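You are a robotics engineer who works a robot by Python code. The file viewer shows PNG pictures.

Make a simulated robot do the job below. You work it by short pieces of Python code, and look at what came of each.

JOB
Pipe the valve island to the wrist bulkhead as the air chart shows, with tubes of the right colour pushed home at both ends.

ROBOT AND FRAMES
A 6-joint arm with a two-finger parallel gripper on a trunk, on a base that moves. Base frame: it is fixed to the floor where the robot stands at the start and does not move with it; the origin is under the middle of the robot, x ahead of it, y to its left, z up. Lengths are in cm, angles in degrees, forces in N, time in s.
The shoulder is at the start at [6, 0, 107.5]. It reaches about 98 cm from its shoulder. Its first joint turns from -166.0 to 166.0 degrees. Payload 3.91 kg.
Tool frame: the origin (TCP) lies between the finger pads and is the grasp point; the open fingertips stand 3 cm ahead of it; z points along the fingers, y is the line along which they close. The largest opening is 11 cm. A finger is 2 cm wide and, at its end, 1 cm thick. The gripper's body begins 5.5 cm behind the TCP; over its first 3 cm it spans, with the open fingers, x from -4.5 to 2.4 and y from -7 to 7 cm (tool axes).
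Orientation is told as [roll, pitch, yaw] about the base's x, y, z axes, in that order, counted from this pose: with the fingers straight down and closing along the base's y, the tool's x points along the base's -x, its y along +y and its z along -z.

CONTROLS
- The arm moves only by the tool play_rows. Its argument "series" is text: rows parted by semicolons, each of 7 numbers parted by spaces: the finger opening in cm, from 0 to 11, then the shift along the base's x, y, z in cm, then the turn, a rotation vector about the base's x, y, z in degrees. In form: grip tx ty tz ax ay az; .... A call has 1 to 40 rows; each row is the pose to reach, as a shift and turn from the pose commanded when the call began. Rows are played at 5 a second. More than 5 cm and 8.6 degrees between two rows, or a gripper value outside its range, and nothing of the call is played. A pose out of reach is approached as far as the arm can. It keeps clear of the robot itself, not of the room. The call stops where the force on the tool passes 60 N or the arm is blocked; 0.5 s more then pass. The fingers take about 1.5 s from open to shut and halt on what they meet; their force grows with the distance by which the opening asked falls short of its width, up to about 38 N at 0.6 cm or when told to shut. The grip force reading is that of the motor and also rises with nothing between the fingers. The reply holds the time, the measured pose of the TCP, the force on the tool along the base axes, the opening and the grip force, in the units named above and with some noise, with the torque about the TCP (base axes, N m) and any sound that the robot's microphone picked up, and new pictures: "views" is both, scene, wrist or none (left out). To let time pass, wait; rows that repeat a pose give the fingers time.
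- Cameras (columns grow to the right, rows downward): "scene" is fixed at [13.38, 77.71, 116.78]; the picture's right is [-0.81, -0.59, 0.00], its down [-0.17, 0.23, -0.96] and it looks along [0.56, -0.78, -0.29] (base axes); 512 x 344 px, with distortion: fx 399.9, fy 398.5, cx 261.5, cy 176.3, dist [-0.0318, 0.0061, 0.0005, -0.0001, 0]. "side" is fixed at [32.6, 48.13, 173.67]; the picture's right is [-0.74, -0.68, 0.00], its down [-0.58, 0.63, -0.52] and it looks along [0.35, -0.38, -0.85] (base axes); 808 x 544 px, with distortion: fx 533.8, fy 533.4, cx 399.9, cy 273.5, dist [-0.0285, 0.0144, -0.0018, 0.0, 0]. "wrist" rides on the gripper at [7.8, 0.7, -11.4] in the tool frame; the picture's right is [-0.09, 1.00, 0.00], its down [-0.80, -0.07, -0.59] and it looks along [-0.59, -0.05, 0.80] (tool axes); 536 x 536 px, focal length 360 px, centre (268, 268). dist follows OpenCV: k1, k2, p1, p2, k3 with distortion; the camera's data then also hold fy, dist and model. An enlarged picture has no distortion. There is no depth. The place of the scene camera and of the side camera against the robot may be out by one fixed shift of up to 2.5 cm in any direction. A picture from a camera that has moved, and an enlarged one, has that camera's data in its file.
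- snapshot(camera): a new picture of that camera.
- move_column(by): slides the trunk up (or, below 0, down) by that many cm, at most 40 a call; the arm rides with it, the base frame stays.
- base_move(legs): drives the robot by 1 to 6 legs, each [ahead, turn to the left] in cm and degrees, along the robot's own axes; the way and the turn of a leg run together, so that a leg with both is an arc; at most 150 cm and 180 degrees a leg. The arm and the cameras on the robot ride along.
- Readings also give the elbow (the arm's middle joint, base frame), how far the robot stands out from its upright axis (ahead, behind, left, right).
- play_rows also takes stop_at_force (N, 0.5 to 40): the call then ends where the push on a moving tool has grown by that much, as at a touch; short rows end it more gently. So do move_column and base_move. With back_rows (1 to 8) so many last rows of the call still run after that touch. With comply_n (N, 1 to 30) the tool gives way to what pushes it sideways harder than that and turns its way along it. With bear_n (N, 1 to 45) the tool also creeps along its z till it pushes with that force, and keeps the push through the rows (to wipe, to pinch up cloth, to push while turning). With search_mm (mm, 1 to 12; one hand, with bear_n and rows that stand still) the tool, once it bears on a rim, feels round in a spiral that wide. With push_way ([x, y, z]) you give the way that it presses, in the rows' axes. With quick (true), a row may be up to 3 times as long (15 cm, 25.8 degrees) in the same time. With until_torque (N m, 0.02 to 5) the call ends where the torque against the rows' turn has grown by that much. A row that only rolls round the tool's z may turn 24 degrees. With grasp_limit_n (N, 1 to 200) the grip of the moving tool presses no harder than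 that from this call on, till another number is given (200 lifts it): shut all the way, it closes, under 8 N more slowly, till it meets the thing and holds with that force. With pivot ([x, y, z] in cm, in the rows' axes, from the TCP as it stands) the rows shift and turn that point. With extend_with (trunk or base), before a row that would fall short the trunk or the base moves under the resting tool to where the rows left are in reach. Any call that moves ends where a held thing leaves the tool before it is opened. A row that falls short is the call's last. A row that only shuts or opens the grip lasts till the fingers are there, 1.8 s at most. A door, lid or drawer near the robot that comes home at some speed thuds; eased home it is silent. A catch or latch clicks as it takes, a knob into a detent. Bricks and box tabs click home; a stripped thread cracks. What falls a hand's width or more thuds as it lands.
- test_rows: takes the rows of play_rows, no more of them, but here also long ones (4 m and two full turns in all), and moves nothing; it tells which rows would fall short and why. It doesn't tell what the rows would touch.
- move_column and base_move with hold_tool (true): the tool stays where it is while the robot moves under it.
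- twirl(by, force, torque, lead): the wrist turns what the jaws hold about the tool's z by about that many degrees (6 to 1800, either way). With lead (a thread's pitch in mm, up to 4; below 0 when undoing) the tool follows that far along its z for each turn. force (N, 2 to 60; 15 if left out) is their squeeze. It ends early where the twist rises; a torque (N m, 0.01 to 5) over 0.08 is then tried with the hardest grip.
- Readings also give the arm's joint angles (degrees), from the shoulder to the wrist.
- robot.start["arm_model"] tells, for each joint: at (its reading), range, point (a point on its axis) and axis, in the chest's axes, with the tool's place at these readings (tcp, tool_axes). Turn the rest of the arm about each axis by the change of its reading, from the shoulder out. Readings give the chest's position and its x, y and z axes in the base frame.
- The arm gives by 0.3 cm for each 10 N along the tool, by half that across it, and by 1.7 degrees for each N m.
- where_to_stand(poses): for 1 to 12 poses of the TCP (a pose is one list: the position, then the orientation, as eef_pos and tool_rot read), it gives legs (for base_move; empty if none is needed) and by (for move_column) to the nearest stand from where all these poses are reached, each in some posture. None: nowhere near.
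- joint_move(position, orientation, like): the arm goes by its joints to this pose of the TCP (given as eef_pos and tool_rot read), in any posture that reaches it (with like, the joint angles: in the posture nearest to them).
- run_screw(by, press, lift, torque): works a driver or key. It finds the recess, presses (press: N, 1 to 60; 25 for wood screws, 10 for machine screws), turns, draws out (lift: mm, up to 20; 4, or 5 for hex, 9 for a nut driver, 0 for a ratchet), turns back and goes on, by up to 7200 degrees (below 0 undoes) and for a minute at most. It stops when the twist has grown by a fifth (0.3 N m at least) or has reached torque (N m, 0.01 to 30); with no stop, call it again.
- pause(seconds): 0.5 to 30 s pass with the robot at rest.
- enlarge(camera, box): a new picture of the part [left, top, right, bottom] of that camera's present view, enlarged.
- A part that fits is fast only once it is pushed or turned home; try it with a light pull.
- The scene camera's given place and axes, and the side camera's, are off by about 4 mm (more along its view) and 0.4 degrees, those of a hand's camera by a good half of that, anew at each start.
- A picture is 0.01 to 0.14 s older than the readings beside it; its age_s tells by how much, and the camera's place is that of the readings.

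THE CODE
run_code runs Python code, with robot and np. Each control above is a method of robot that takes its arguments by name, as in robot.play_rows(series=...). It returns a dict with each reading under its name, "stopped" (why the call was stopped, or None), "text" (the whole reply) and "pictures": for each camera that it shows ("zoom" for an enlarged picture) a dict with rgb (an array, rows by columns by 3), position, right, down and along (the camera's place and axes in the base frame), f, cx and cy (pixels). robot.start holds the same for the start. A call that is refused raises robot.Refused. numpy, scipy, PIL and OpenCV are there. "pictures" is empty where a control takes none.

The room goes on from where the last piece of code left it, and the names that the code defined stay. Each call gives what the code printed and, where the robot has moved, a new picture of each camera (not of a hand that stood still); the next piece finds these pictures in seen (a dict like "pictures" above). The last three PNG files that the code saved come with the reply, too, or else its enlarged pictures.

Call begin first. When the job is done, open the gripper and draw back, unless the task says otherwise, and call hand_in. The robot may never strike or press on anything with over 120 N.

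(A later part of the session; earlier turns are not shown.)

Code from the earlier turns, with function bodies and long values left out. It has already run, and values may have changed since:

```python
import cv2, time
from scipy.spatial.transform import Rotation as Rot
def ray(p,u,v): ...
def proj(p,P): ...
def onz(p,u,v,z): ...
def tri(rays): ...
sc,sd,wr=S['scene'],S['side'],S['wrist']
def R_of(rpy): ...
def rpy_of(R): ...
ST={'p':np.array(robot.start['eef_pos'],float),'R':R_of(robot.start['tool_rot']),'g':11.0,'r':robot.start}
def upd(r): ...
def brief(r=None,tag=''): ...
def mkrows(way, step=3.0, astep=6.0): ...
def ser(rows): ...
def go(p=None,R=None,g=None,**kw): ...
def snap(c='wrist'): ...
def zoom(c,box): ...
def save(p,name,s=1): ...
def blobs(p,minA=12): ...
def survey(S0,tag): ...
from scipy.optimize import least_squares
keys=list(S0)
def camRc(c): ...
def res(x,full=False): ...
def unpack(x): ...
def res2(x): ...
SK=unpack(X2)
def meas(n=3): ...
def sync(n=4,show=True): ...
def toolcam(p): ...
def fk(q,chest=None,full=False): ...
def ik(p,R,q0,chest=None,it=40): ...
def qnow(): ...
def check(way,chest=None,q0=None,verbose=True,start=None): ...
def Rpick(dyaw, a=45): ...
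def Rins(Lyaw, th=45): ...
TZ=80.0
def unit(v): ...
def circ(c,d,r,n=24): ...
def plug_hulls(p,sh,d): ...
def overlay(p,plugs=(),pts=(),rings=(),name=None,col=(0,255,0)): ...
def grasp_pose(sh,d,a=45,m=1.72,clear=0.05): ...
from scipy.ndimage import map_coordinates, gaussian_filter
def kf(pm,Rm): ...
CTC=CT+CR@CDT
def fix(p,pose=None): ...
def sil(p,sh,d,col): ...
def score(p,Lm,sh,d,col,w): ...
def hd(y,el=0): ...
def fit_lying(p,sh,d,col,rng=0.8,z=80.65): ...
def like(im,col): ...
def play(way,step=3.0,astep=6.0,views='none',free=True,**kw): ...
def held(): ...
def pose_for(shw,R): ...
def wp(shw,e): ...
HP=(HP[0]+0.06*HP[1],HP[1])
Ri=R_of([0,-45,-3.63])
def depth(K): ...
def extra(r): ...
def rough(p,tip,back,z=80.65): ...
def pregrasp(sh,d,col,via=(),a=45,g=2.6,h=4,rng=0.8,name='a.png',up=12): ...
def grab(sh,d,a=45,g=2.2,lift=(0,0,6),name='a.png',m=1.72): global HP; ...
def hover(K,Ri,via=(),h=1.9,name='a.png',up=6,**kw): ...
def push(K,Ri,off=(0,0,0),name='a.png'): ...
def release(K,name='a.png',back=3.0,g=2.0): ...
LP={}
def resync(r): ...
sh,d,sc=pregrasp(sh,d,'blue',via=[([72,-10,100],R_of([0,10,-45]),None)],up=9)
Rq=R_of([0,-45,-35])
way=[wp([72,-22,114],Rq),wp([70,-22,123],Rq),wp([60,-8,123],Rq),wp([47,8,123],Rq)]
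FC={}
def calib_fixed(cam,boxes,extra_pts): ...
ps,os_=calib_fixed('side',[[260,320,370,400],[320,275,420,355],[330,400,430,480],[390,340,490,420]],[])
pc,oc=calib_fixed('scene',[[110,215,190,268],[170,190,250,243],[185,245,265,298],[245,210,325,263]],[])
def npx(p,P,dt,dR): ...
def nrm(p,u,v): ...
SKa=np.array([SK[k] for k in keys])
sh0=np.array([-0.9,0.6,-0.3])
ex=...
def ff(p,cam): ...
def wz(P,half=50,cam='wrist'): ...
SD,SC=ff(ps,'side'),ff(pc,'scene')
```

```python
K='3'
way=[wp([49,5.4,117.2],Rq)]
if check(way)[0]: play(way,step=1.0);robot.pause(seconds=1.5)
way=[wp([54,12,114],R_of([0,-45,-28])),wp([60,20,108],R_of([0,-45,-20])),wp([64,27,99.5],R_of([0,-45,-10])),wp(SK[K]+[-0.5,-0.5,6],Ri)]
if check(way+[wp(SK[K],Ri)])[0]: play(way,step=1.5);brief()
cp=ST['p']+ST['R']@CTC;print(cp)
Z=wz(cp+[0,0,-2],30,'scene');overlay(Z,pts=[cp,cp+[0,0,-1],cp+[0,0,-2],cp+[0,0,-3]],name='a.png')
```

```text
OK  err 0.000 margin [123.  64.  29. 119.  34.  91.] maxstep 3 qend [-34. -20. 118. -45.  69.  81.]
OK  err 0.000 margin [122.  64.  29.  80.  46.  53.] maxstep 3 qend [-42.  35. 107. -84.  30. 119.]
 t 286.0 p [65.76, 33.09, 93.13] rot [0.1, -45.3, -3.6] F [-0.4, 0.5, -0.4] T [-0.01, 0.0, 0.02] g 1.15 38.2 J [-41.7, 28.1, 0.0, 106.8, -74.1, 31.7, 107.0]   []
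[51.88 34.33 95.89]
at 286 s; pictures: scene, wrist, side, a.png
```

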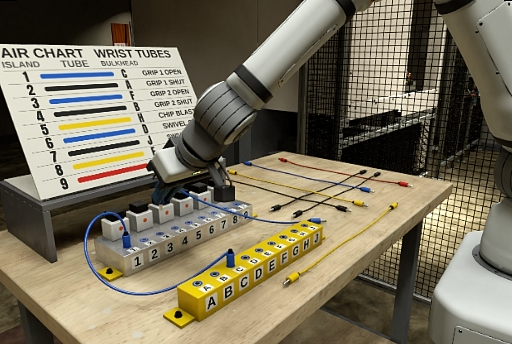

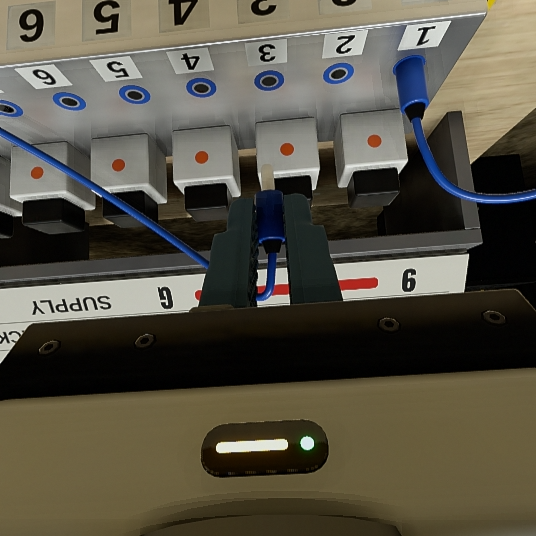

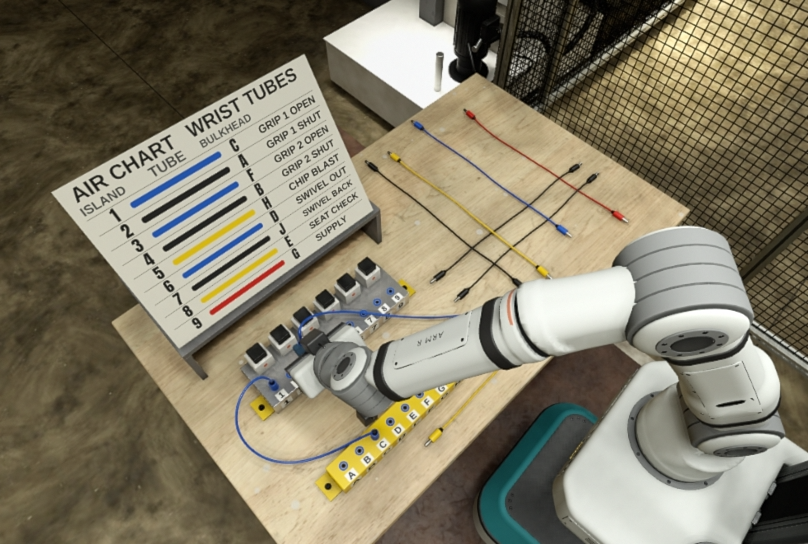

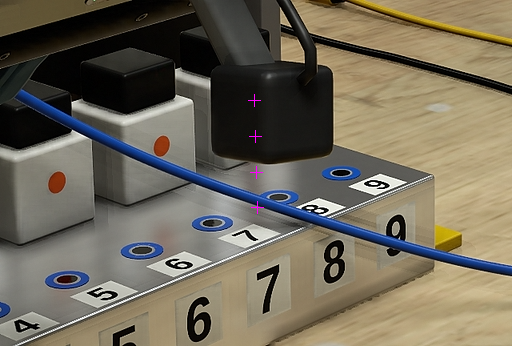

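```python
def ringfit(Z,K):
    # offset of the seen ring from the predicted one, across the view (cm) and along the picture's down
    im=Z['rgb'].astype(np.float32)+4;m=((im[...,2]/im[...,0]>1.45)&(im[...,2]/im[...,1]>1.25)).astype(np.float32)
    Ls=gaussian_filter(m,1.5);sc=Z['f']/np.linalg.norm(SK[K]-Z['position'])
    up=np.array([0,0,1.]);o=proj(Z,circ(SK[K],up,0.62,48));o2=proj(Z,circ(SK[K],up,0.88,48));o3=proj(Z,circ(SK[K],up,0.38,48))
    f=lambda Q:map_coordinates(Ls,[Q[:,1],Q[:,0]],order=1,mode='nearest').mean()
    best=max(((f(o+[a,b])-0.7*f(o2+[a,b])-0.7*f(o3+[a,b]),a,b) for a in range(-40,41,2) for b in range(-30,31,2)))
    return best[0],best[1]/sc,best[2]/sc
Z=hover(K,Ri);print(ringfit(Z,K))
```

```text
OK  err 0.000 margin [122.  82.  40.  78.  83.  51.] maxstep 4 qend [-42.  36. 107. -86.  30. 121.]
 t 288.7 p [66.07, 33.43, 89.15] rot [-0.3, -45.0, -3.5] F [-0.9, -0.3, -0.4] T [0.03, 0.03, 0.05] g 1.15 37.7 J [-41.7, 32.6, 0.0, 106.6, -80.0, 30.9, 114.0]   []
(np.float32(0.9986455), np.float64(-0.02028291973042056), np.float64(-0.08113167892168224))
at 289 s; pictures: scene, wrist, side, a.png
```

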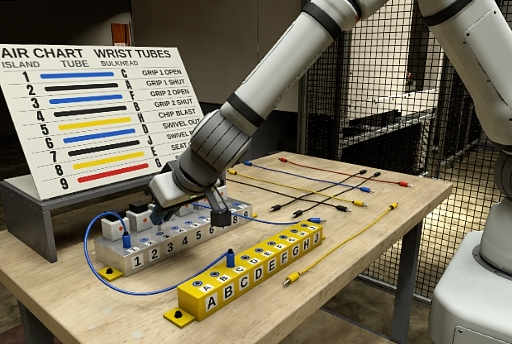

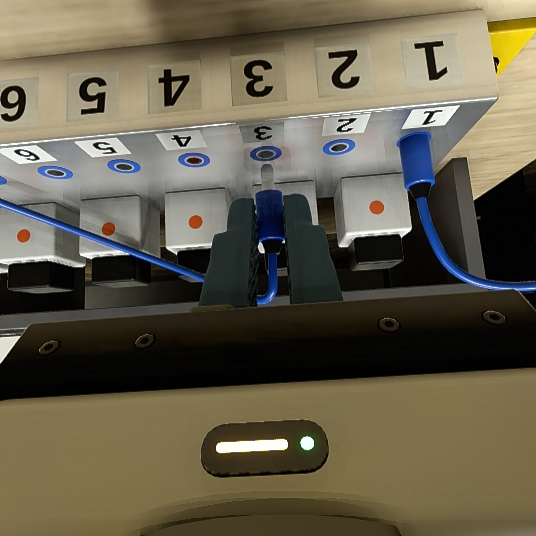

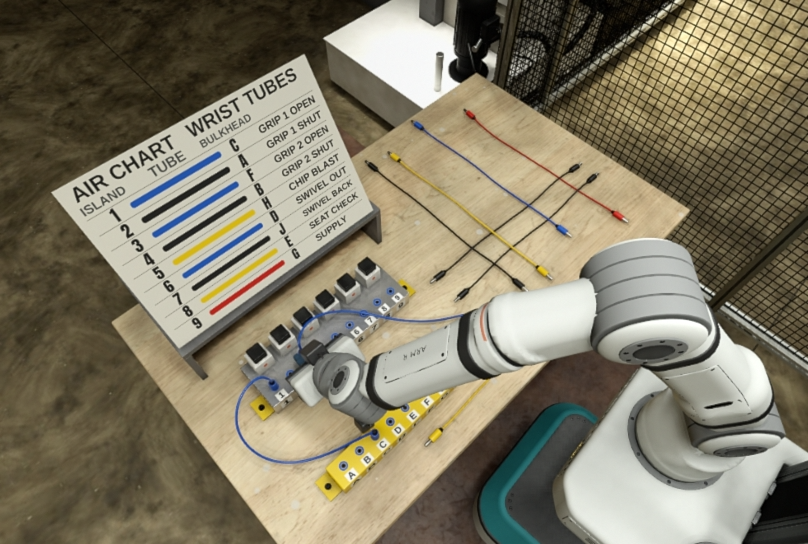

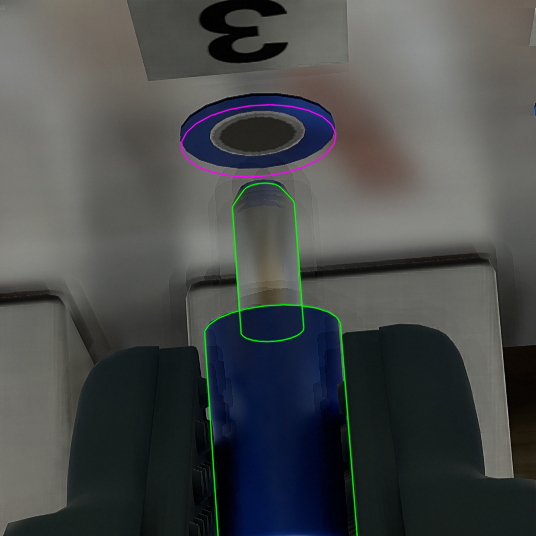

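```python
if push(K,Ri):
    release(K,'b.png')
    way=[([60,15,104],R_of([0,0,0]),6),([60,3,102],R_of([0,0,0]),11)]
    if check(way)[0]: play(way)
    r=robot.base_move(legs=[[-7,0]]);resync(r);brief();print(r['robot x, y, heading'])
```

```text
0.80 [0.03 0.05 0.94] [-0.6, -0.2, 2.9] None []
 0.20 [-0.04 -0.03  0.55] [0.3, 0.1, 6.6] None []
 -0.30 [0.02 0.   0.23] [1.3, -0.1, 10.0] None []
 -0.70 [ 0.09  0.05 -0.01] [1.1, -1.0, 13.7] None ['heard: snap']
 -1.00 [0.09 0.06 0.  ] [1.0, -0.5, 18.2] None []
 0.28 [ 0.01 -0.02 -0.15] [-1.0, 1.2, -6.2] None []
 -0.70 [ 0.01 -0.03 -0.15] [-1.9, -1.1, 9.0] None []
 -0.05 [ 0.02 -0.02 -0.14] [-0.4, -0.3, -1.3] None []
snap True moved in pull -0.15
 t 309.8 p [62.41, 33.61, 102.65] rot [-0.3, -45.0, -3.5] F [0.3, 0.0, -0.3] T [-0.01, 0.01, 0.02] g 1.95 0.1 J [-44.7, 18.5, 0.0, 104.7, -57.8, 38.9, 89.4]   []
OK  err 0.000 margin [119.  97.  42. 106.  48.  83.] maxstep 8 qend [ -4.  13. 104.  -0.  63.   4.]
 t 314.1 p [53.05, 3.11, 102.0] rot [0.0, 0.0, 0.0] F [-0.4, -0.5, 0.0] T [-0.01, 0.01, 0.0] g 10.97 0.0 J [-3.7, 12.4, 0.0, 104.2, 0.1, 63.3, 3.6]   []
[0.02, -0.19, 0.0]
at 314 s; pictures: scene, wrist, side, a.png, b.png
```

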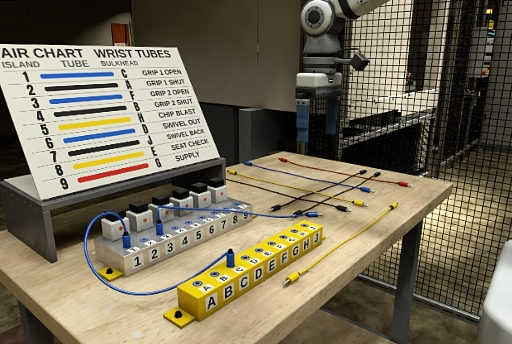

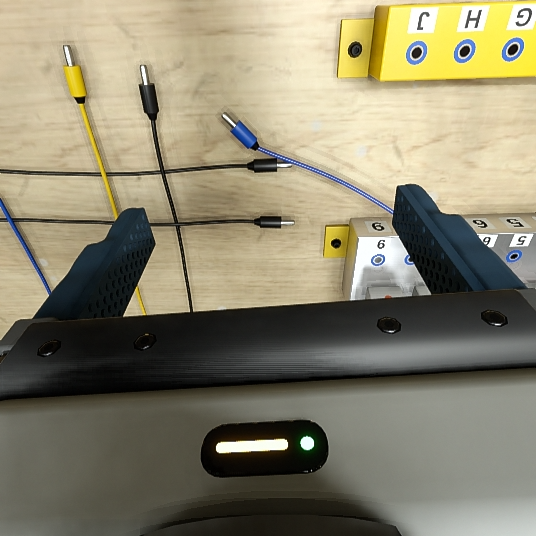

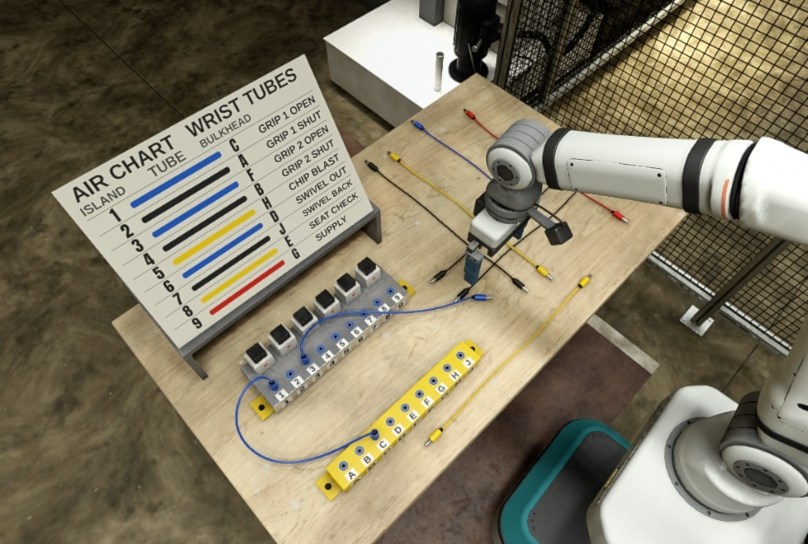

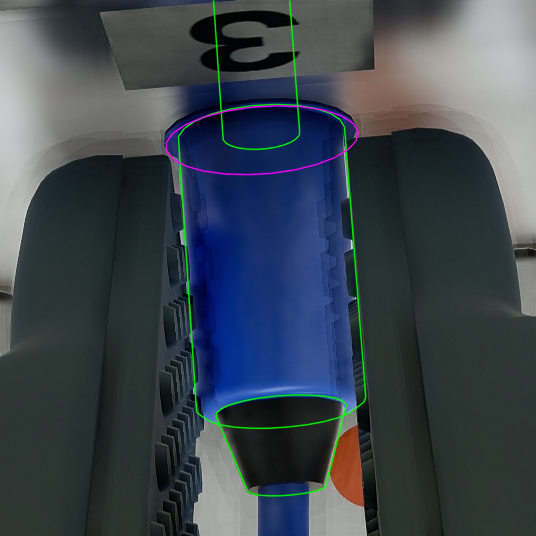

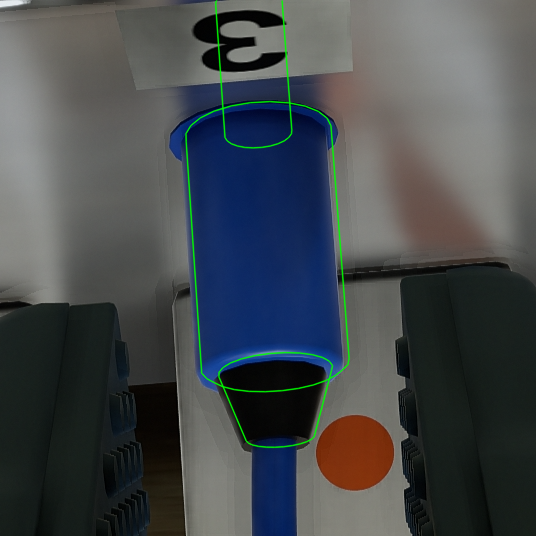

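```python
PW=fix(snap());sh,d=rough(PW,(223,114),(258,148));print(sh,d)
Z=wz(sh-1.5*d,45);sh,d,sc=fit_lying(Z,sh,d,'blue');print(sh,d,sc)
def finger_boxes(p,R,g):
    out=[]
    for s in (1,-1):
        out.append(np.array([p+R@[x,s*(g/2+t),z] for x in (-1,1) for t in (0,1) for z in (3,0.5)]))
    return out
def show_grasp(Z,sh,d,g=2.0,a=45,name='a.png',zmax=81.4):
    im=overlay(Z,[(sh,d)]);pg,Rg=grasp_pose(sh,d,a);n=np.cross([0,0,1.],d);c=sh-1.72*d
    for s in (1,-1):
        Q=np.array([c+s*n*(g/2+t)+d*u for t,u in [(0,1.3),(1,1.3),(1,-1.3),(0,-1.3)]]);Q[:,2]=81.0
        cv2.polylines(im,[proj(Z,Q).astype(np.int32)],True,(255,0,0),1)
    save(im,name)
show_grasp(Z,sh,d)
Z2=wz(sh-1.5*d,20,'scene');overlay(Z2,[(sh,d)],name='b.png')
```

```text
[53.54  0.08 80.65] [-0.76 -0.64  0.  ]
[53.54  0.05 80.65] [-0.78 -0.63  0.  ] 0.7011522054672241
at 314 s; pictures: a.png, b.png
```

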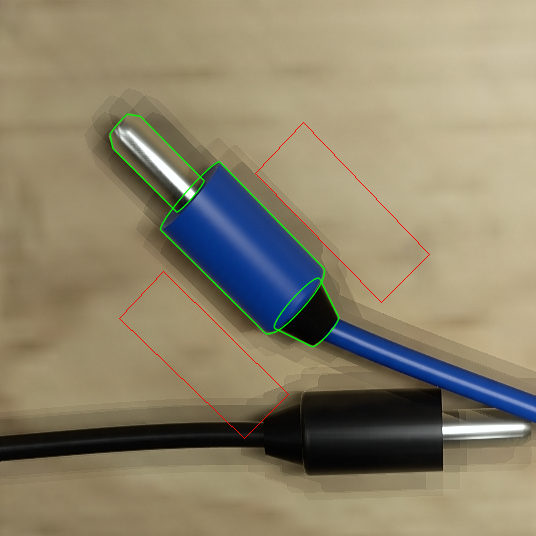

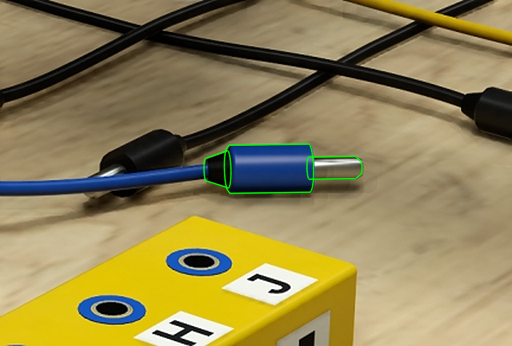

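```python
sh,d,sc=pregrasp(sh,d,'blue',g=2.2,name='b.png')
if sc>0.5: Z=grab(sh,d,g=2.0,lift=(0,1,8))
```

```text
OK  err 0.000 margin [154.  68.  43. 144.  16. 147.] maxstep 3 qend [-10.  50.  84. -20.  87. -20.]
fit [53.59  0.12 80.65] [-0.78 -0.63  0.  ] score 0.69 moved [0.05 0.07 0.  ]
grip 1.11 38.1 [0.4, 0.0, 0.7]
lifted 1.11 [-0.8, 0.1, -0.4] None (array([0.68, 0.  , 3.81]), array([0.71, 0.  , 0.71]))
at 324 s; pictures: scene, wrist, side, b.png, a.png
```

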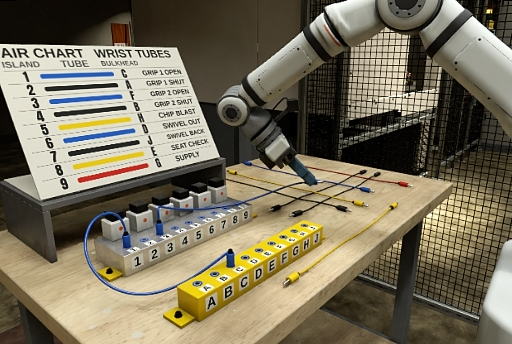

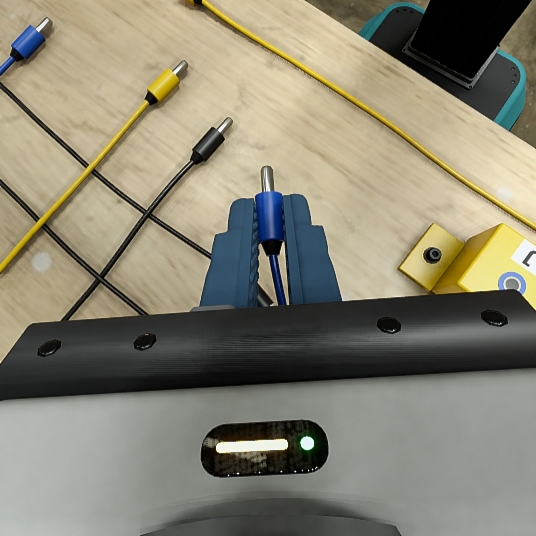

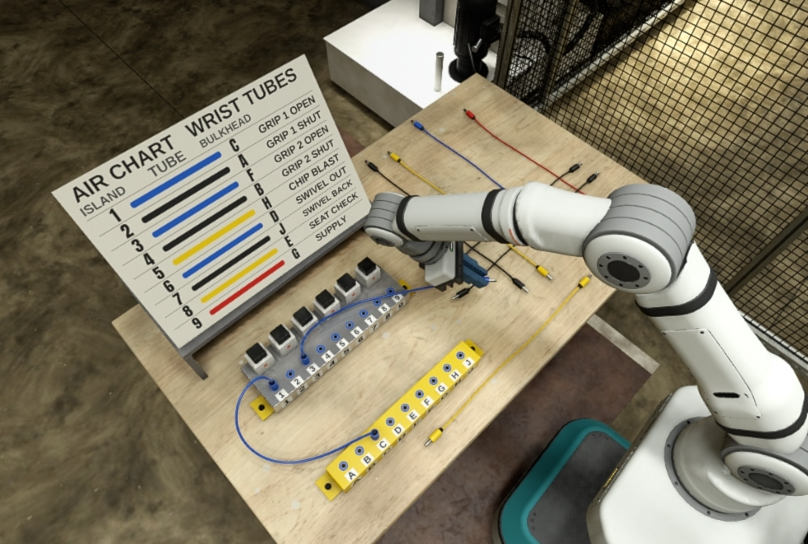

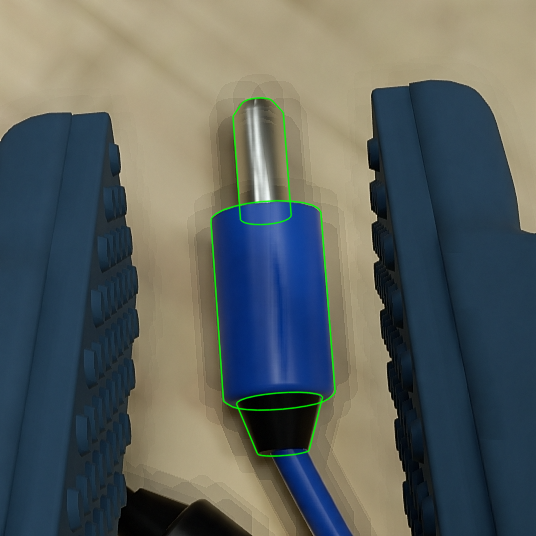

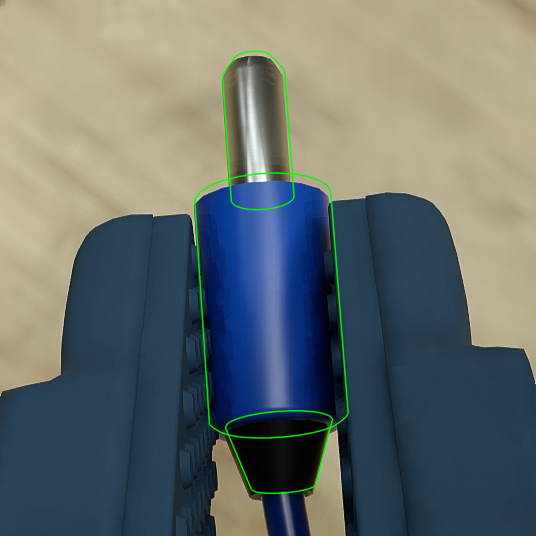

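```python
HP=(HP[0]-0.08*HP[1],HP[1])
def flip_path(k,K,first,reach=22):
    s=SK[k];Rq=R_of([0,-45,30])
    up=first+[wp([60,s[1]-12,113],[0,-35,30]),wp([s[0]-2.5,s[1]+1,121],Rq)]
    dn=[wp([s[0]-4,s[1]+13,114],Rq),wp([61,s[1]+reach,103],Rq),wp([56,s[1]+reach-3,97],Rq),wp([54.5,(s[1]+reach-3+SK[K][1])/2,94],R_of([0,-45,10])),wp(SK[K]+[3,1,7.5],Ri)]
    return up,dn
K='F'
up,dn=flip_path('3',K,[wp([55,10,100],[0,5,35])])
if check(up+dn+[wp(SK[K],Ri)])[0]:
    r=play(up,step=2.0,stop_at_force=6);brief();save(snap('scene'),'b.png',1.3)
    if not r['stopped']: r=play(dn,step=2.0,stop_at_force=6);brief()
    if not r['stopped']: Z=hover(K,Ri);print(ringfit(Z,K))
```

```text
OK  err 0.000 margin [113.  75.  13.  59.  20.  27.] maxstep 7 qend [ -43.   21.  134. -105.   32.  145.]
 t 343.5 p [63.77, 33.22, 124.13] rot [0.1, -45.0, 29.8] F [0.0, 0.3, -1.4] T [-0.05, 0.03, -0.01] g 1.15 38.0 J [-29.9, 16.6, 0.0, 73.4, 0.0, 45.0, 0.1]   []
 t 369.6 p [50.26, 25.32, 94.6] rot [0.1, -44.8, -3.4] F [0.2, 0.3, -0.1] T [-0.02, 0.01, -0.04] g 1.15 38.3 J [-41.2, 13.8, 0.0, 126.7, -82.8, 29.8, 116.7]   []
OK  err 0.000 margin [121.  96.  13.  56.  82.  24.] maxstep 6 qend [ -43.   22.  134. -108.   33.  148.]
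 t 372.4 p [47.44, 24.31, 89.04] rot [0.2, -45.0, -3.9] F [-0.1, -0.2, 0.3] T [-0.01, -0.03, 0.01] g 1.15 37.8 J [-43.2, 18.1, 0.0, 133.7, -100.1, 31.5, 139.0]   []
(np.float32(0.9818146), np.float64(0.08093826262436633), np.float64(0.06070369696827475))
at 372 s; pictures: scene, wrist, side, b.png, a.png
```

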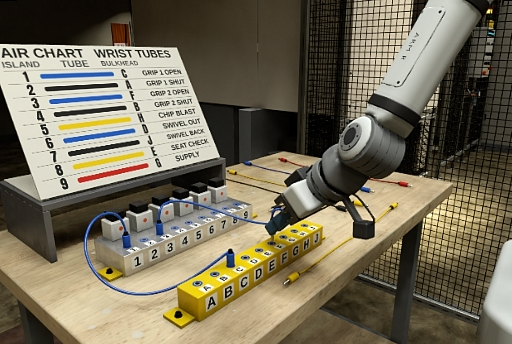

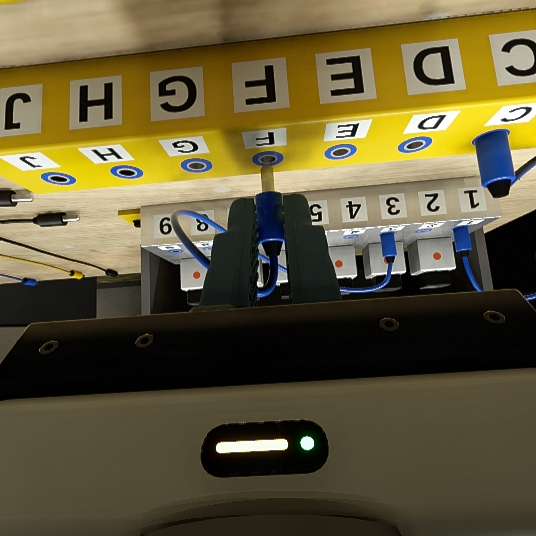

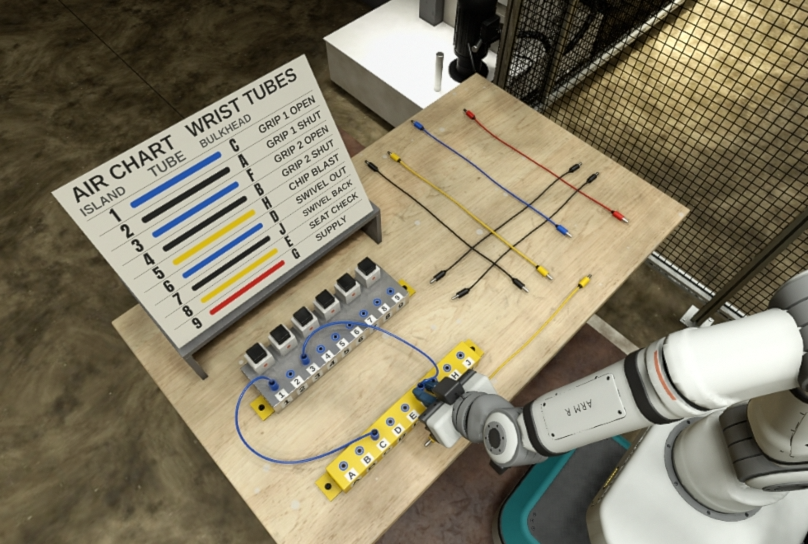

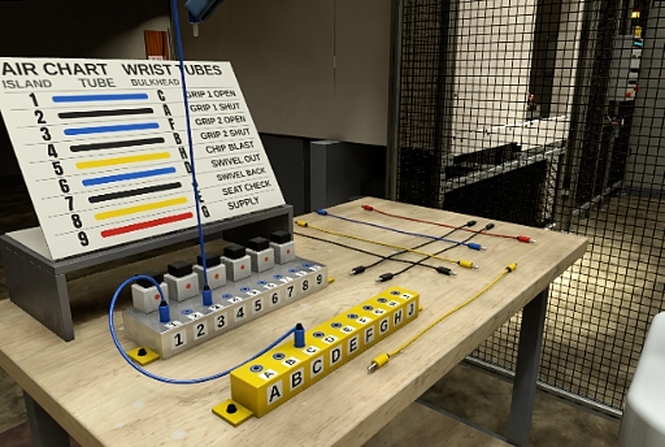

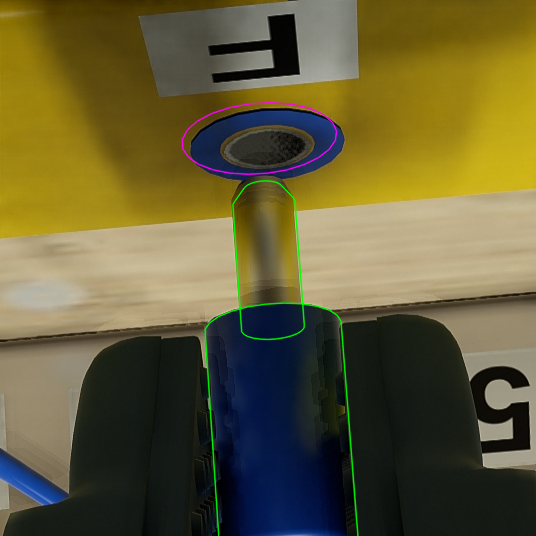

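```python
save(wz([56,22,88],70,'side'),'a.png')
save(wz([54,24,88],40,'scene'),'b.png',1.5)
save(wz(SK['C']+[0,0,2],15,'scene'),'c.png')
```

```text
at 372 s; pictures: a.png, b.png, c.png
```

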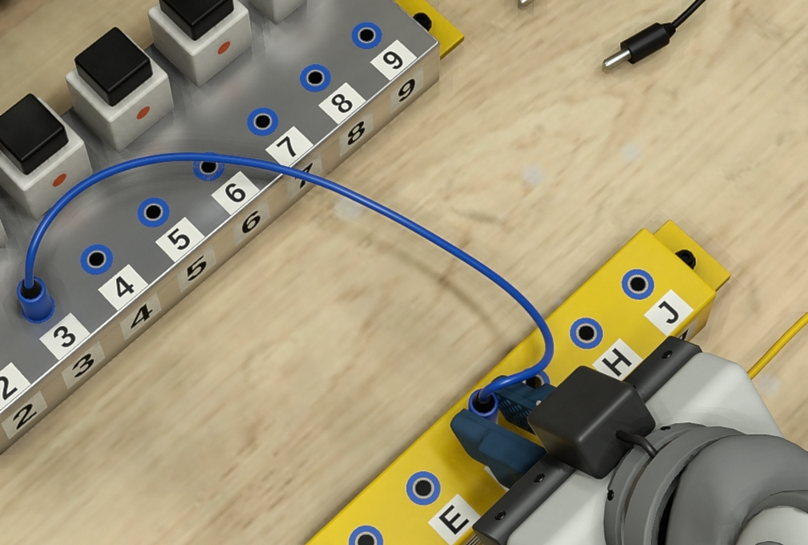

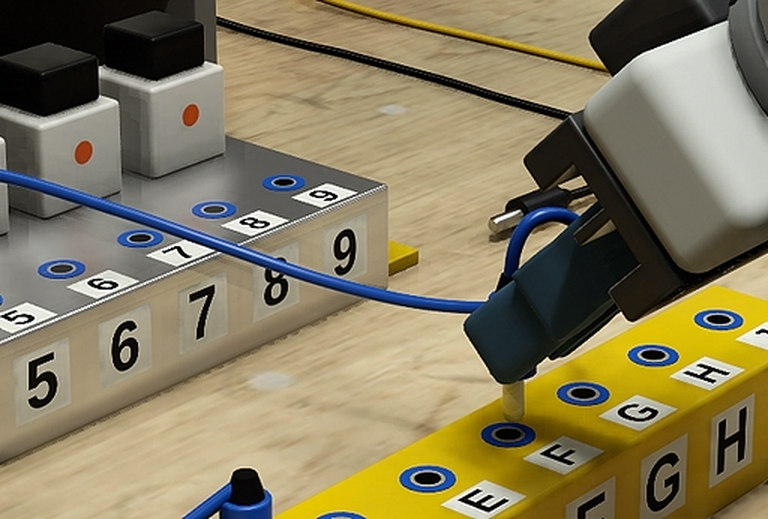

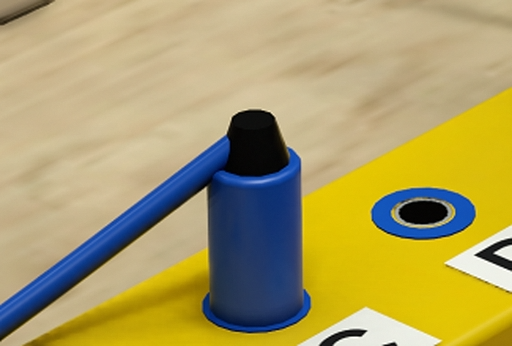

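```python
if push(K,Ri,off=Ri[:,1]*0.08):
    release(K,'b.png');robot.pause(seconds=2)
    save(wz([58,24,86],45,'scene'),'c.png',1.5)
```

```text
0.80 [-0.01  0.02  0.96] [1.5, -2.5, 5.2] None []
 0.20 [-0.05 -0.07  0.55] [-0.4, -0.9, 7.3] None []
 -0.30 [0.1  0.11 0.1 ] [0.4, -1.3, 9.1] None ['heard: snap']
 -0.70 [-0.01  0.07 -0.08] [0.9, -1.4, 19.3] None []
 -1.00 [-0.01  0.07 -0.08] [0.9, -1.8, 26.6] None []
 0.20 [ 0.06  0.06 -0.09] [4.6, 1.8, -5.1] None []
 -0.78 [ 0.06  0.06 -0.09] [-0.5, -1.4, 18.5] None []
 -0.13 [ 0.07  0.05 -0.09] [2.4, -2.5, 2.7] None []
snap True moved in pull -0.00
 t 389.4 p [43.95, 24.73, 102.61] rot [-0.1, -45.3, -3.9] F [0.7, 0.2, -0.2] T [0.05, 0.0, -0.02] g 2.02 0.1 J [-47.8, -0.3, 0.0, 129.6, -64.6, 38.1, 100.5]   []
at 391 s; pictures: scene, wrist, side, a.png, b.png, c.png
```

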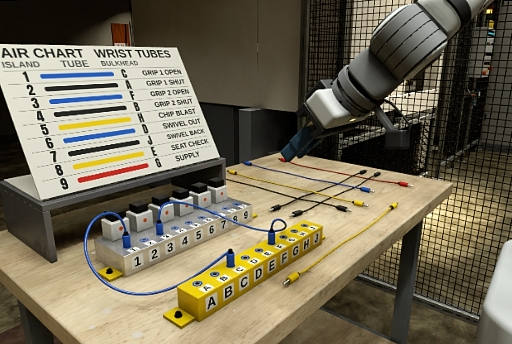

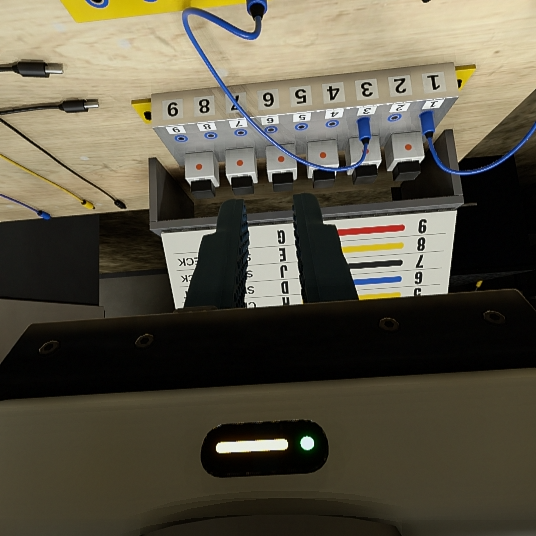

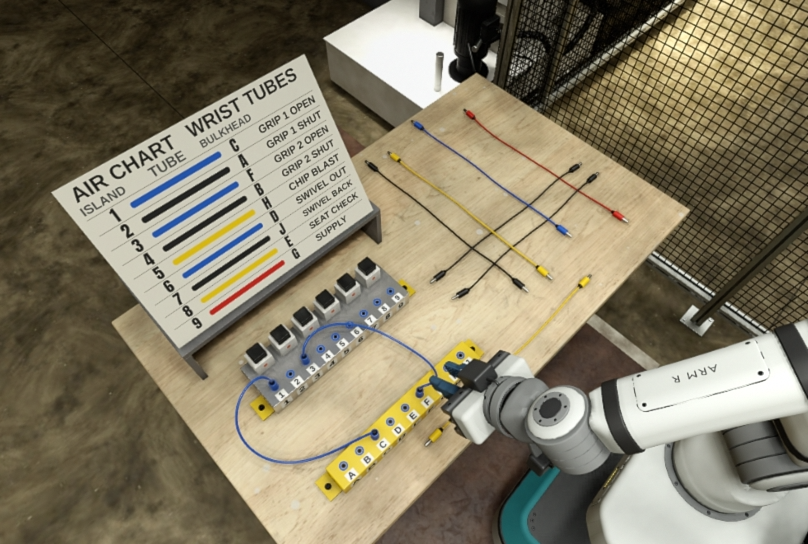

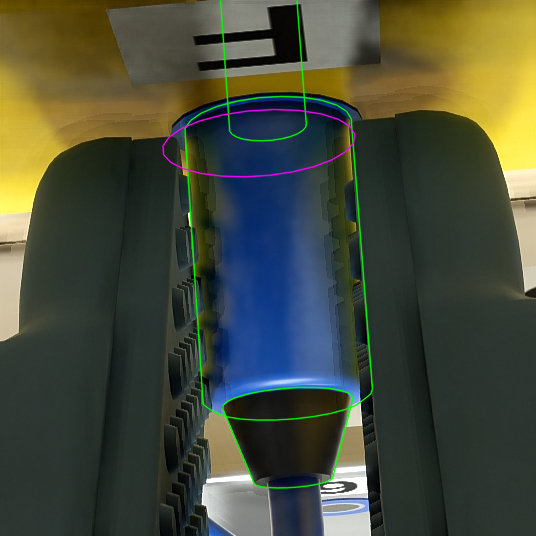

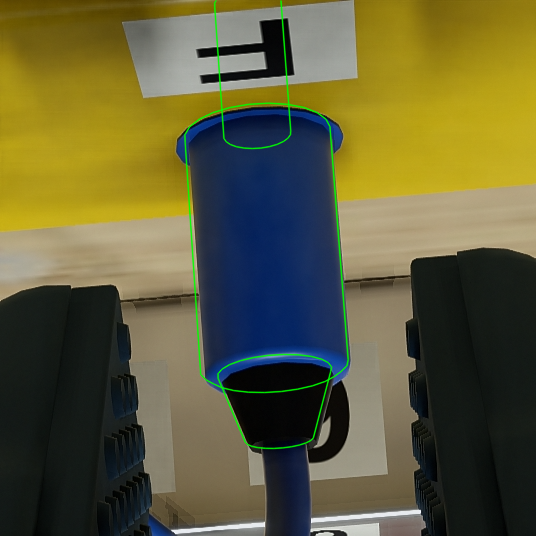

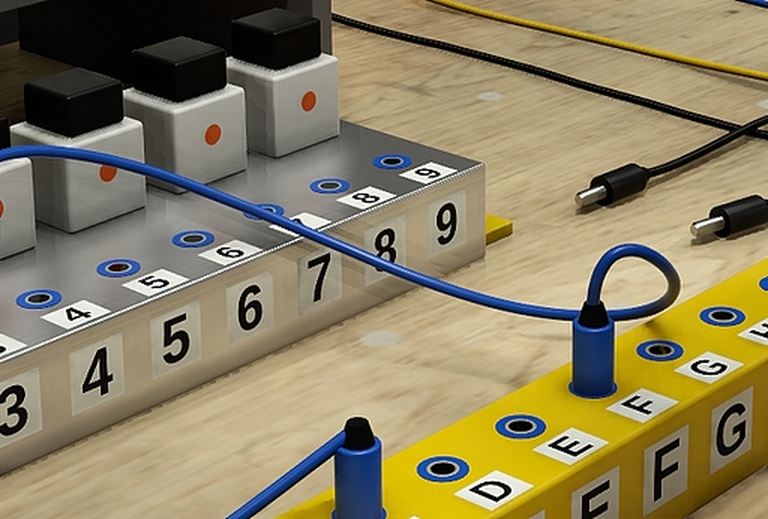

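```python
def topmap(p,z=80.3,xr=(32,104),yr=(-56,60),s=8,grid=10):
    xs=np.arange(xr[1],xr[0],-1/s);ys=np.arange(yr[1],yr[0],-1/s)
    Y,Xx=np.meshgrid(ys,xs);P=np.stack([Xx.ravel(),Y.ravel(),np.full(Xx.size,z)],1)
    uv=proj(p,P).reshape(*Xx.shape,2).astype(np.float32)
    im=cv2.remap(p['rgb'],uv[...,0],uv[...,1],cv2.INTER_CUBIC)
    for x in range(int(np.ceil(xr[0]/grid))*grid,int(xr[1]),grid):
        v=int((xr[1]-x)*s);cv2.putText(im,str(x),(2,v+4),0,0.4,(0,255,0),1)
        for y in range(int(np.ceil(yr[0]/grid))*grid,int(yr[1]),grid):
            u=int((yr[1]-y)*s);cv2.drawMarker(im,(u,v),(0,255,0),cv2.MARKER_CROSS,6,1);cv2.putText(im,str(y),(u-10,12),0,0.4,(0,255,0),1)
    return im
def sidemap(name='m.png',**kw):
    p=ff(zoom('side',[160,70,700,544]),'side');save(topmap(p,**kw),name);return p
PARK=(np.array([33,-22,112.]),R_of([0,0,0]))
way=[([42,10,110],R_of([0,0,0]),None),(*PARK,None)]
if check(way)[0]: play(way)
SD=sidemap()
```

```text
OK  err 0.000 margin [116.  71.  17.  99.  39.  72.] maxstep 11 qend [ 39.  -9. 112.  -0.  76. -39.]
at 396 s; pictures: scene, wrist, side, m.png
```

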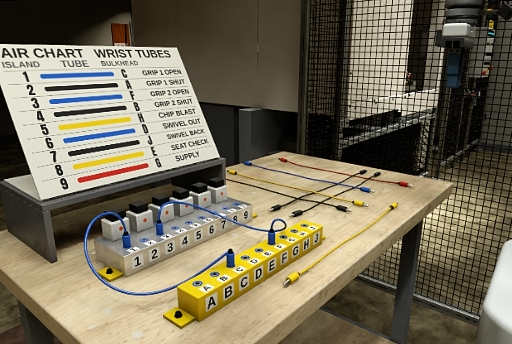

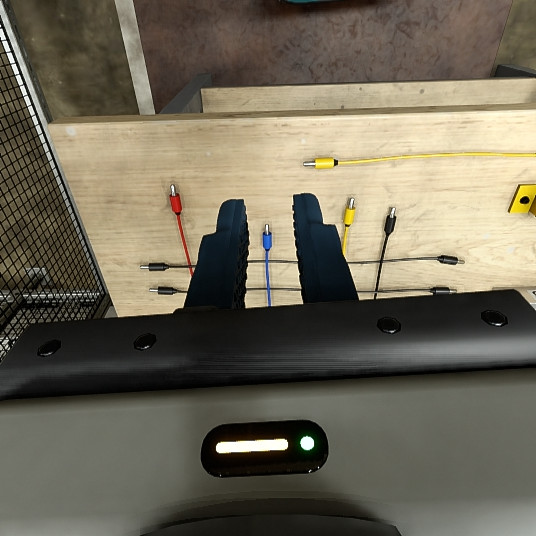

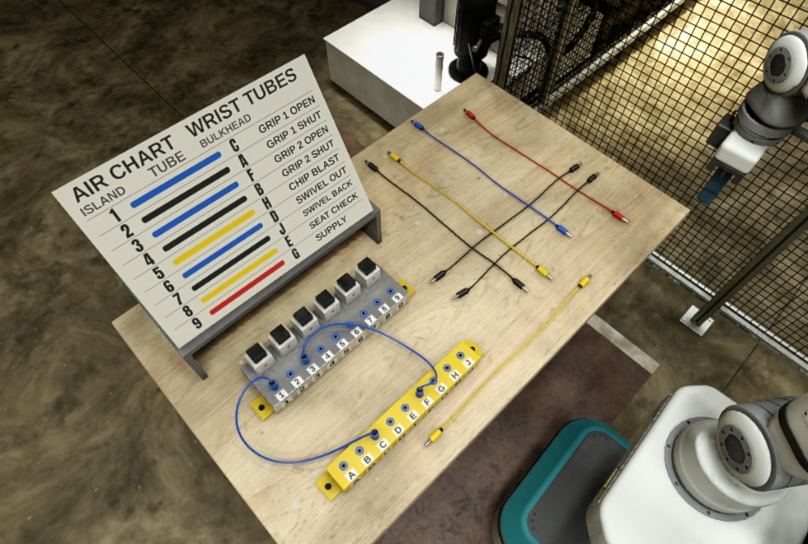

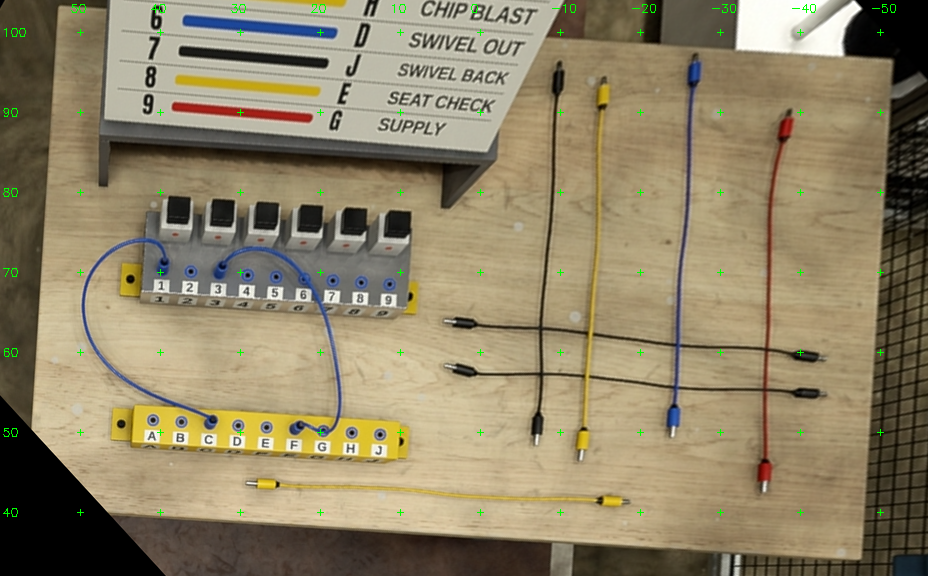

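```python
for n in ['y2near','b2near','k3near','r-near']:
    pg,Rg=grasp_pose(*LP[n])
    for ch in [97.5,107.5,117.5]:
        C=np.array([0,-0.06,ch]);q,e=ik(pg,Rg,[15,40,80,0,100,-15],C);q2,e2=ik(pg+[0,0,10],Rg,q,C);print(n,ch,q.round(),q2.round(),round(e,3))
```

```text
y2near 97.5 [13. 48. 87. -5. 89. -5.] [13. 40. 85. -5. 99. -6.] 0.0
y2near 107.5 [13. 59. 85. -5. 81. -4.] [13. 48. 87. -5. 89. -5.] 0.0
y2near 117.5 [13. 70. 79. -5. 75. -4.] [13. 59. 85. -5. 81. -4.] 0.0
b2near 97.5 [ 22.  56.  71. -13.  96. -14.] [ 22.  48.  69. -13. 106. -16.] 0.0
b2near 107.5 [ 22.  66.  69. -13.  89. -13.] [ 22.  56.  71. -13.  96. -14.] 0.0
b2near 117.5 [ 22.  77.  62. -13.  85. -12.] [ 22.  66.  69. -13.  89. -13.] 0.0
k3near 97.5 [ 7. 49. 86. -3. 90. -3.] [  7.  41.  84.  -3. 100.  -4.] 0.0
k3near 107.5 [ 7. 59. 83. -3. 82. -3.] [ 7. 49. 86. -3. 90. -3.] 0.0
k3near 117.5 [ 7. 71. 77. -3. 77. -2.] [ 7. 59. 83. -3. 82. -3.] 0.0
r-near 97.5 [ 34.  55.  73. -19.  94. -21.] [ 34.  48.  71. -19. 103. -24.] 0.0
r-near 107.5 [ 34.  65.  70. -19.  87. -19.] [ 34.  55.  73. -19.  94. -21.] 0.0
r-near 117.5 [ 34.  76.  63. -19.  82. -17.] [ 34.  65.  70. -19.  87. -19.] 0.0
at 396 s; pictures: none, as the robot has not moved
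```

```python
sh,d=LP['y2near']
sh,d,sc=pregrasp(sh,d,'yellow',via=[([45,-12,102],R_of([0,15,0]),2.6)],up=9)
```

```text
OK  err 0.000 margin [125.  70.  34. 159.  17. 132.] maxstep 4 qend [13. 48. 88. -5. 89. -5.]
fit [ 47.77 -12.28  80.65] [-0.99  0.12  0.  ] score 0.66 moved [-0.04 -0.27  0.  ]
at 399 s; pictures: scene, wrist, side, a.png
```

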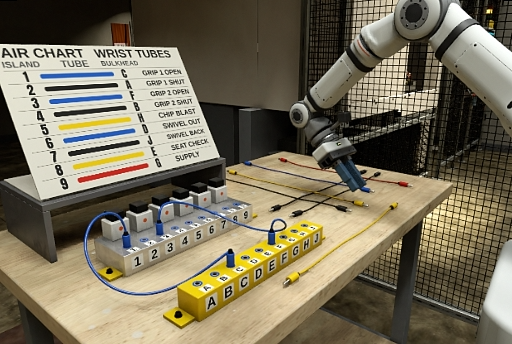

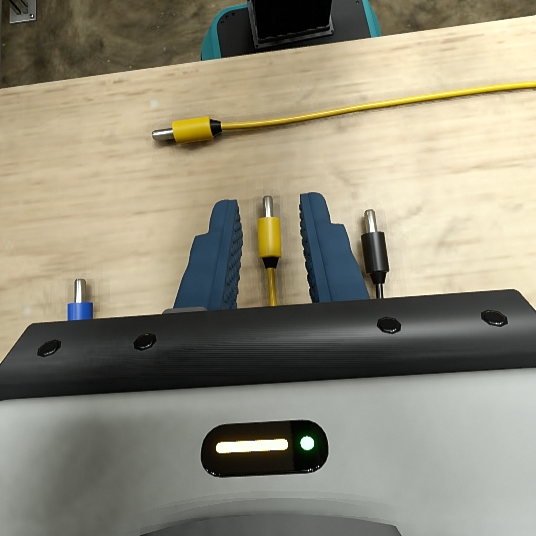

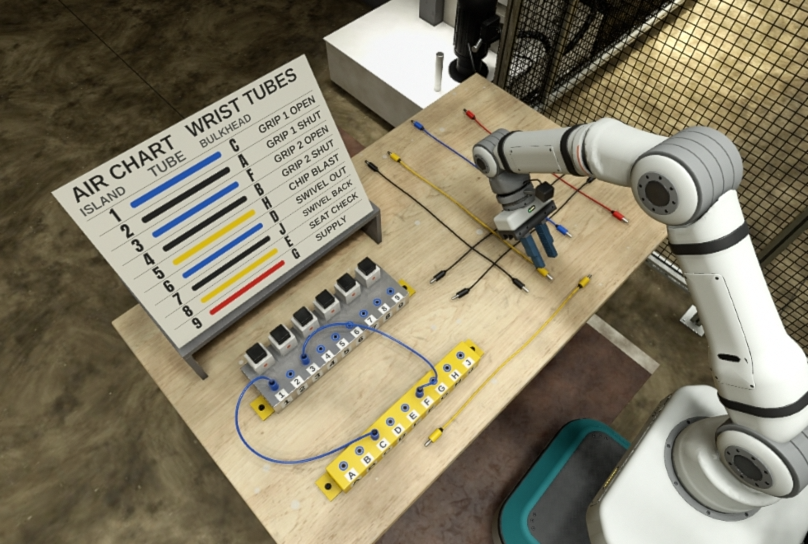

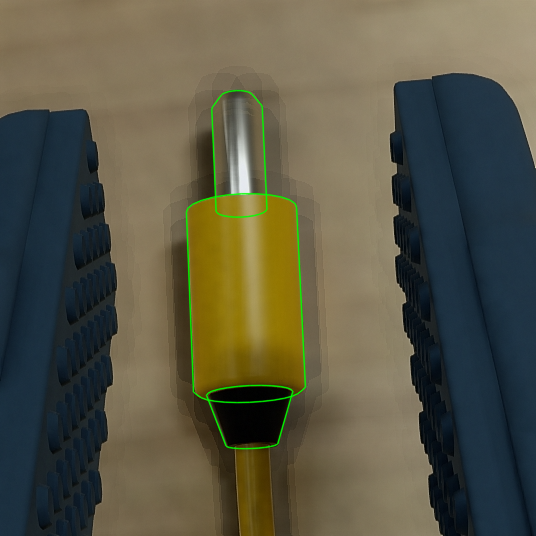

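```python
print('fence foot',onz(wr,108,232,0),onz(wr,30,60,0))
Z=grab(sh,d,lift=(1,0,8))
way=[wp([56,-13,104],[0,10,0]),wp([60,-13,116],[0,-15,0]),wp([60,-13,126],[0,-15,0]),wp([48,-25,126],[0,-10,-45]),wp([39,-33,126],[0,0,-90])]
if check(way)[0]: play(way,step=1.5);robot.pause(seconds=4);brief()
```

```text
fence foot [ 90.16 -95.2    0.  ] [ 31.92 -97.52   0.  ]
grip 1.13 38.7 [-0.1, 0.5, 0.9]
lifted 1.13 [0.4, 0.6, -0.9] None (array([0.68, 0.  , 3.81]), array([0.71, 0.  , 0.71]))
OK  err 0.000 margin [118.  75.  52. 159.   8. 128.] maxstep 6 qend [ 46.  13.  59.   0. 107.  44.]
 t 417.0 p [39.03, -33.72, 129.85] rot [0.0, 0.0, -89.7] F [0.1, 0.5, -0.1] T [0.02, 0.0, 0.03] g 1.13 37.8 J [45.7, 13.4, 0.0, 58.9, 0.0, 107.7, 44.1]   []
at 421 s; pictures: scene, wrist, side, a.png
```

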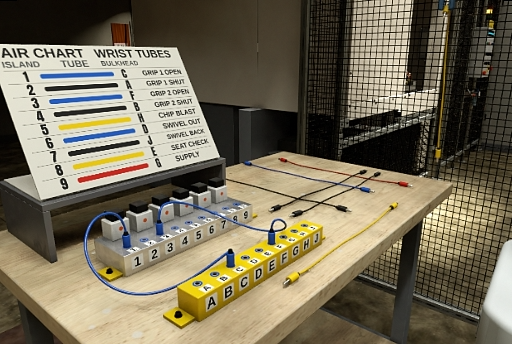

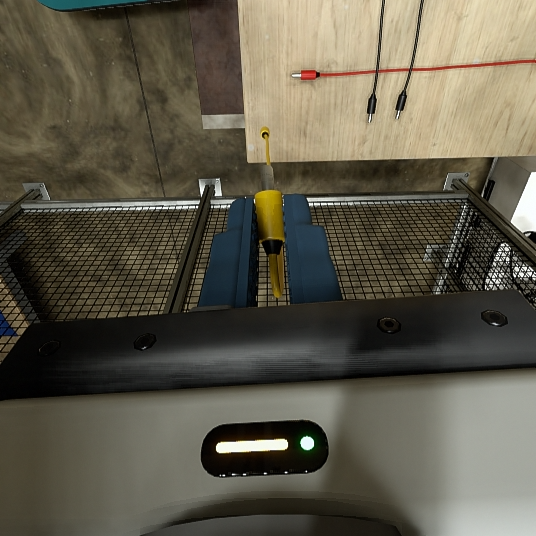

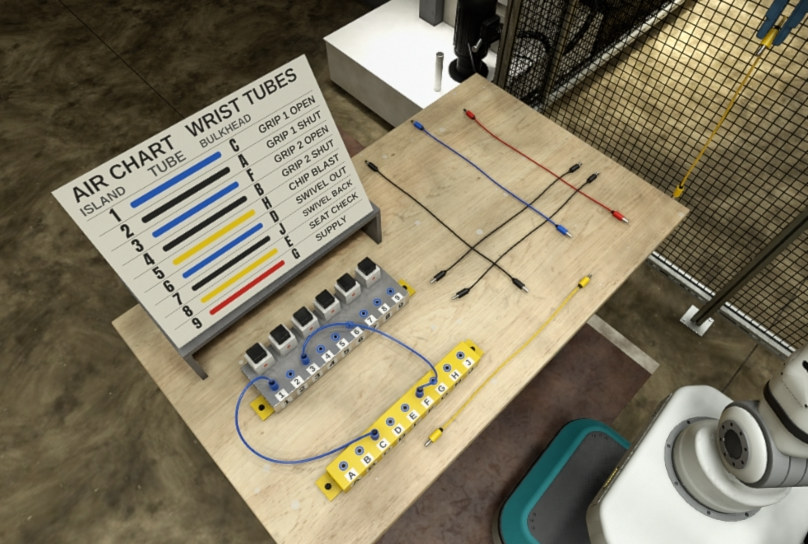

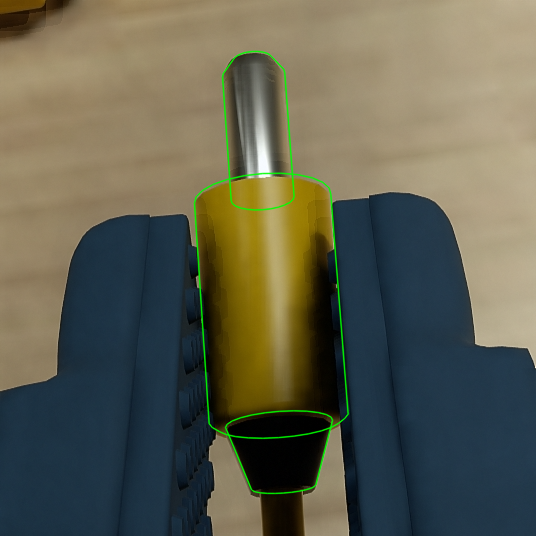

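```python
hp=tri([ray(SD,679,192),ray(SC,442,153)]);print(hp,held()[0])
off=hp[0]-held()[0]
L0=np.array([40,-41.5]);zt=TZ+2.5-off[2]
way=[wp([L0[0]-off[0],L0[1]-off[1],zt+0.3],[0,0,-90])]
if check(way)[0]: play(way,step=1.0);robot.pause(seconds=2)
way=[wp([40,-26,zt-3],[0,3,-90]),wp([40,-15,112],[0,15,-90]),wp([39.8,-5,101],[0,30,-90]),wp([39.6,1,89],[0,42,-90]),wp([39.5,3.5,82.5],[0,45,-90])]
if check(way)[0]: play(way,step=1.2);brief()
```

```text
(array([ 33.57, -25.78,  93.28]), [0.21927803354969855, 0.21927803354971445]) [ 39. -33. 126.]
OK  err 0.000 margin [112.  78.  32. 164.   7. 128.] maxstep 5 qend [ 52.  40.  34.   0. 106.  38.]
OK  err 0.000 margin [112.  78.  11. 112.   8. 116.] maxstep 10 qend [ 23.  24. 136.  52.  56.  23.]
 t 442.0 p [39.46, 0.42, 84.75] rot [-0.2, 45.0, -90.1] F [-0.1, 0.7, 0.1] T [0.01, 0.04, -0.01] g 1.13 38.5 J [23.0, 23.9, 0.0, 135.5, 51.9, 55.7, 23.3]   []
at 442 s; pictures: scene, wrist, side
```

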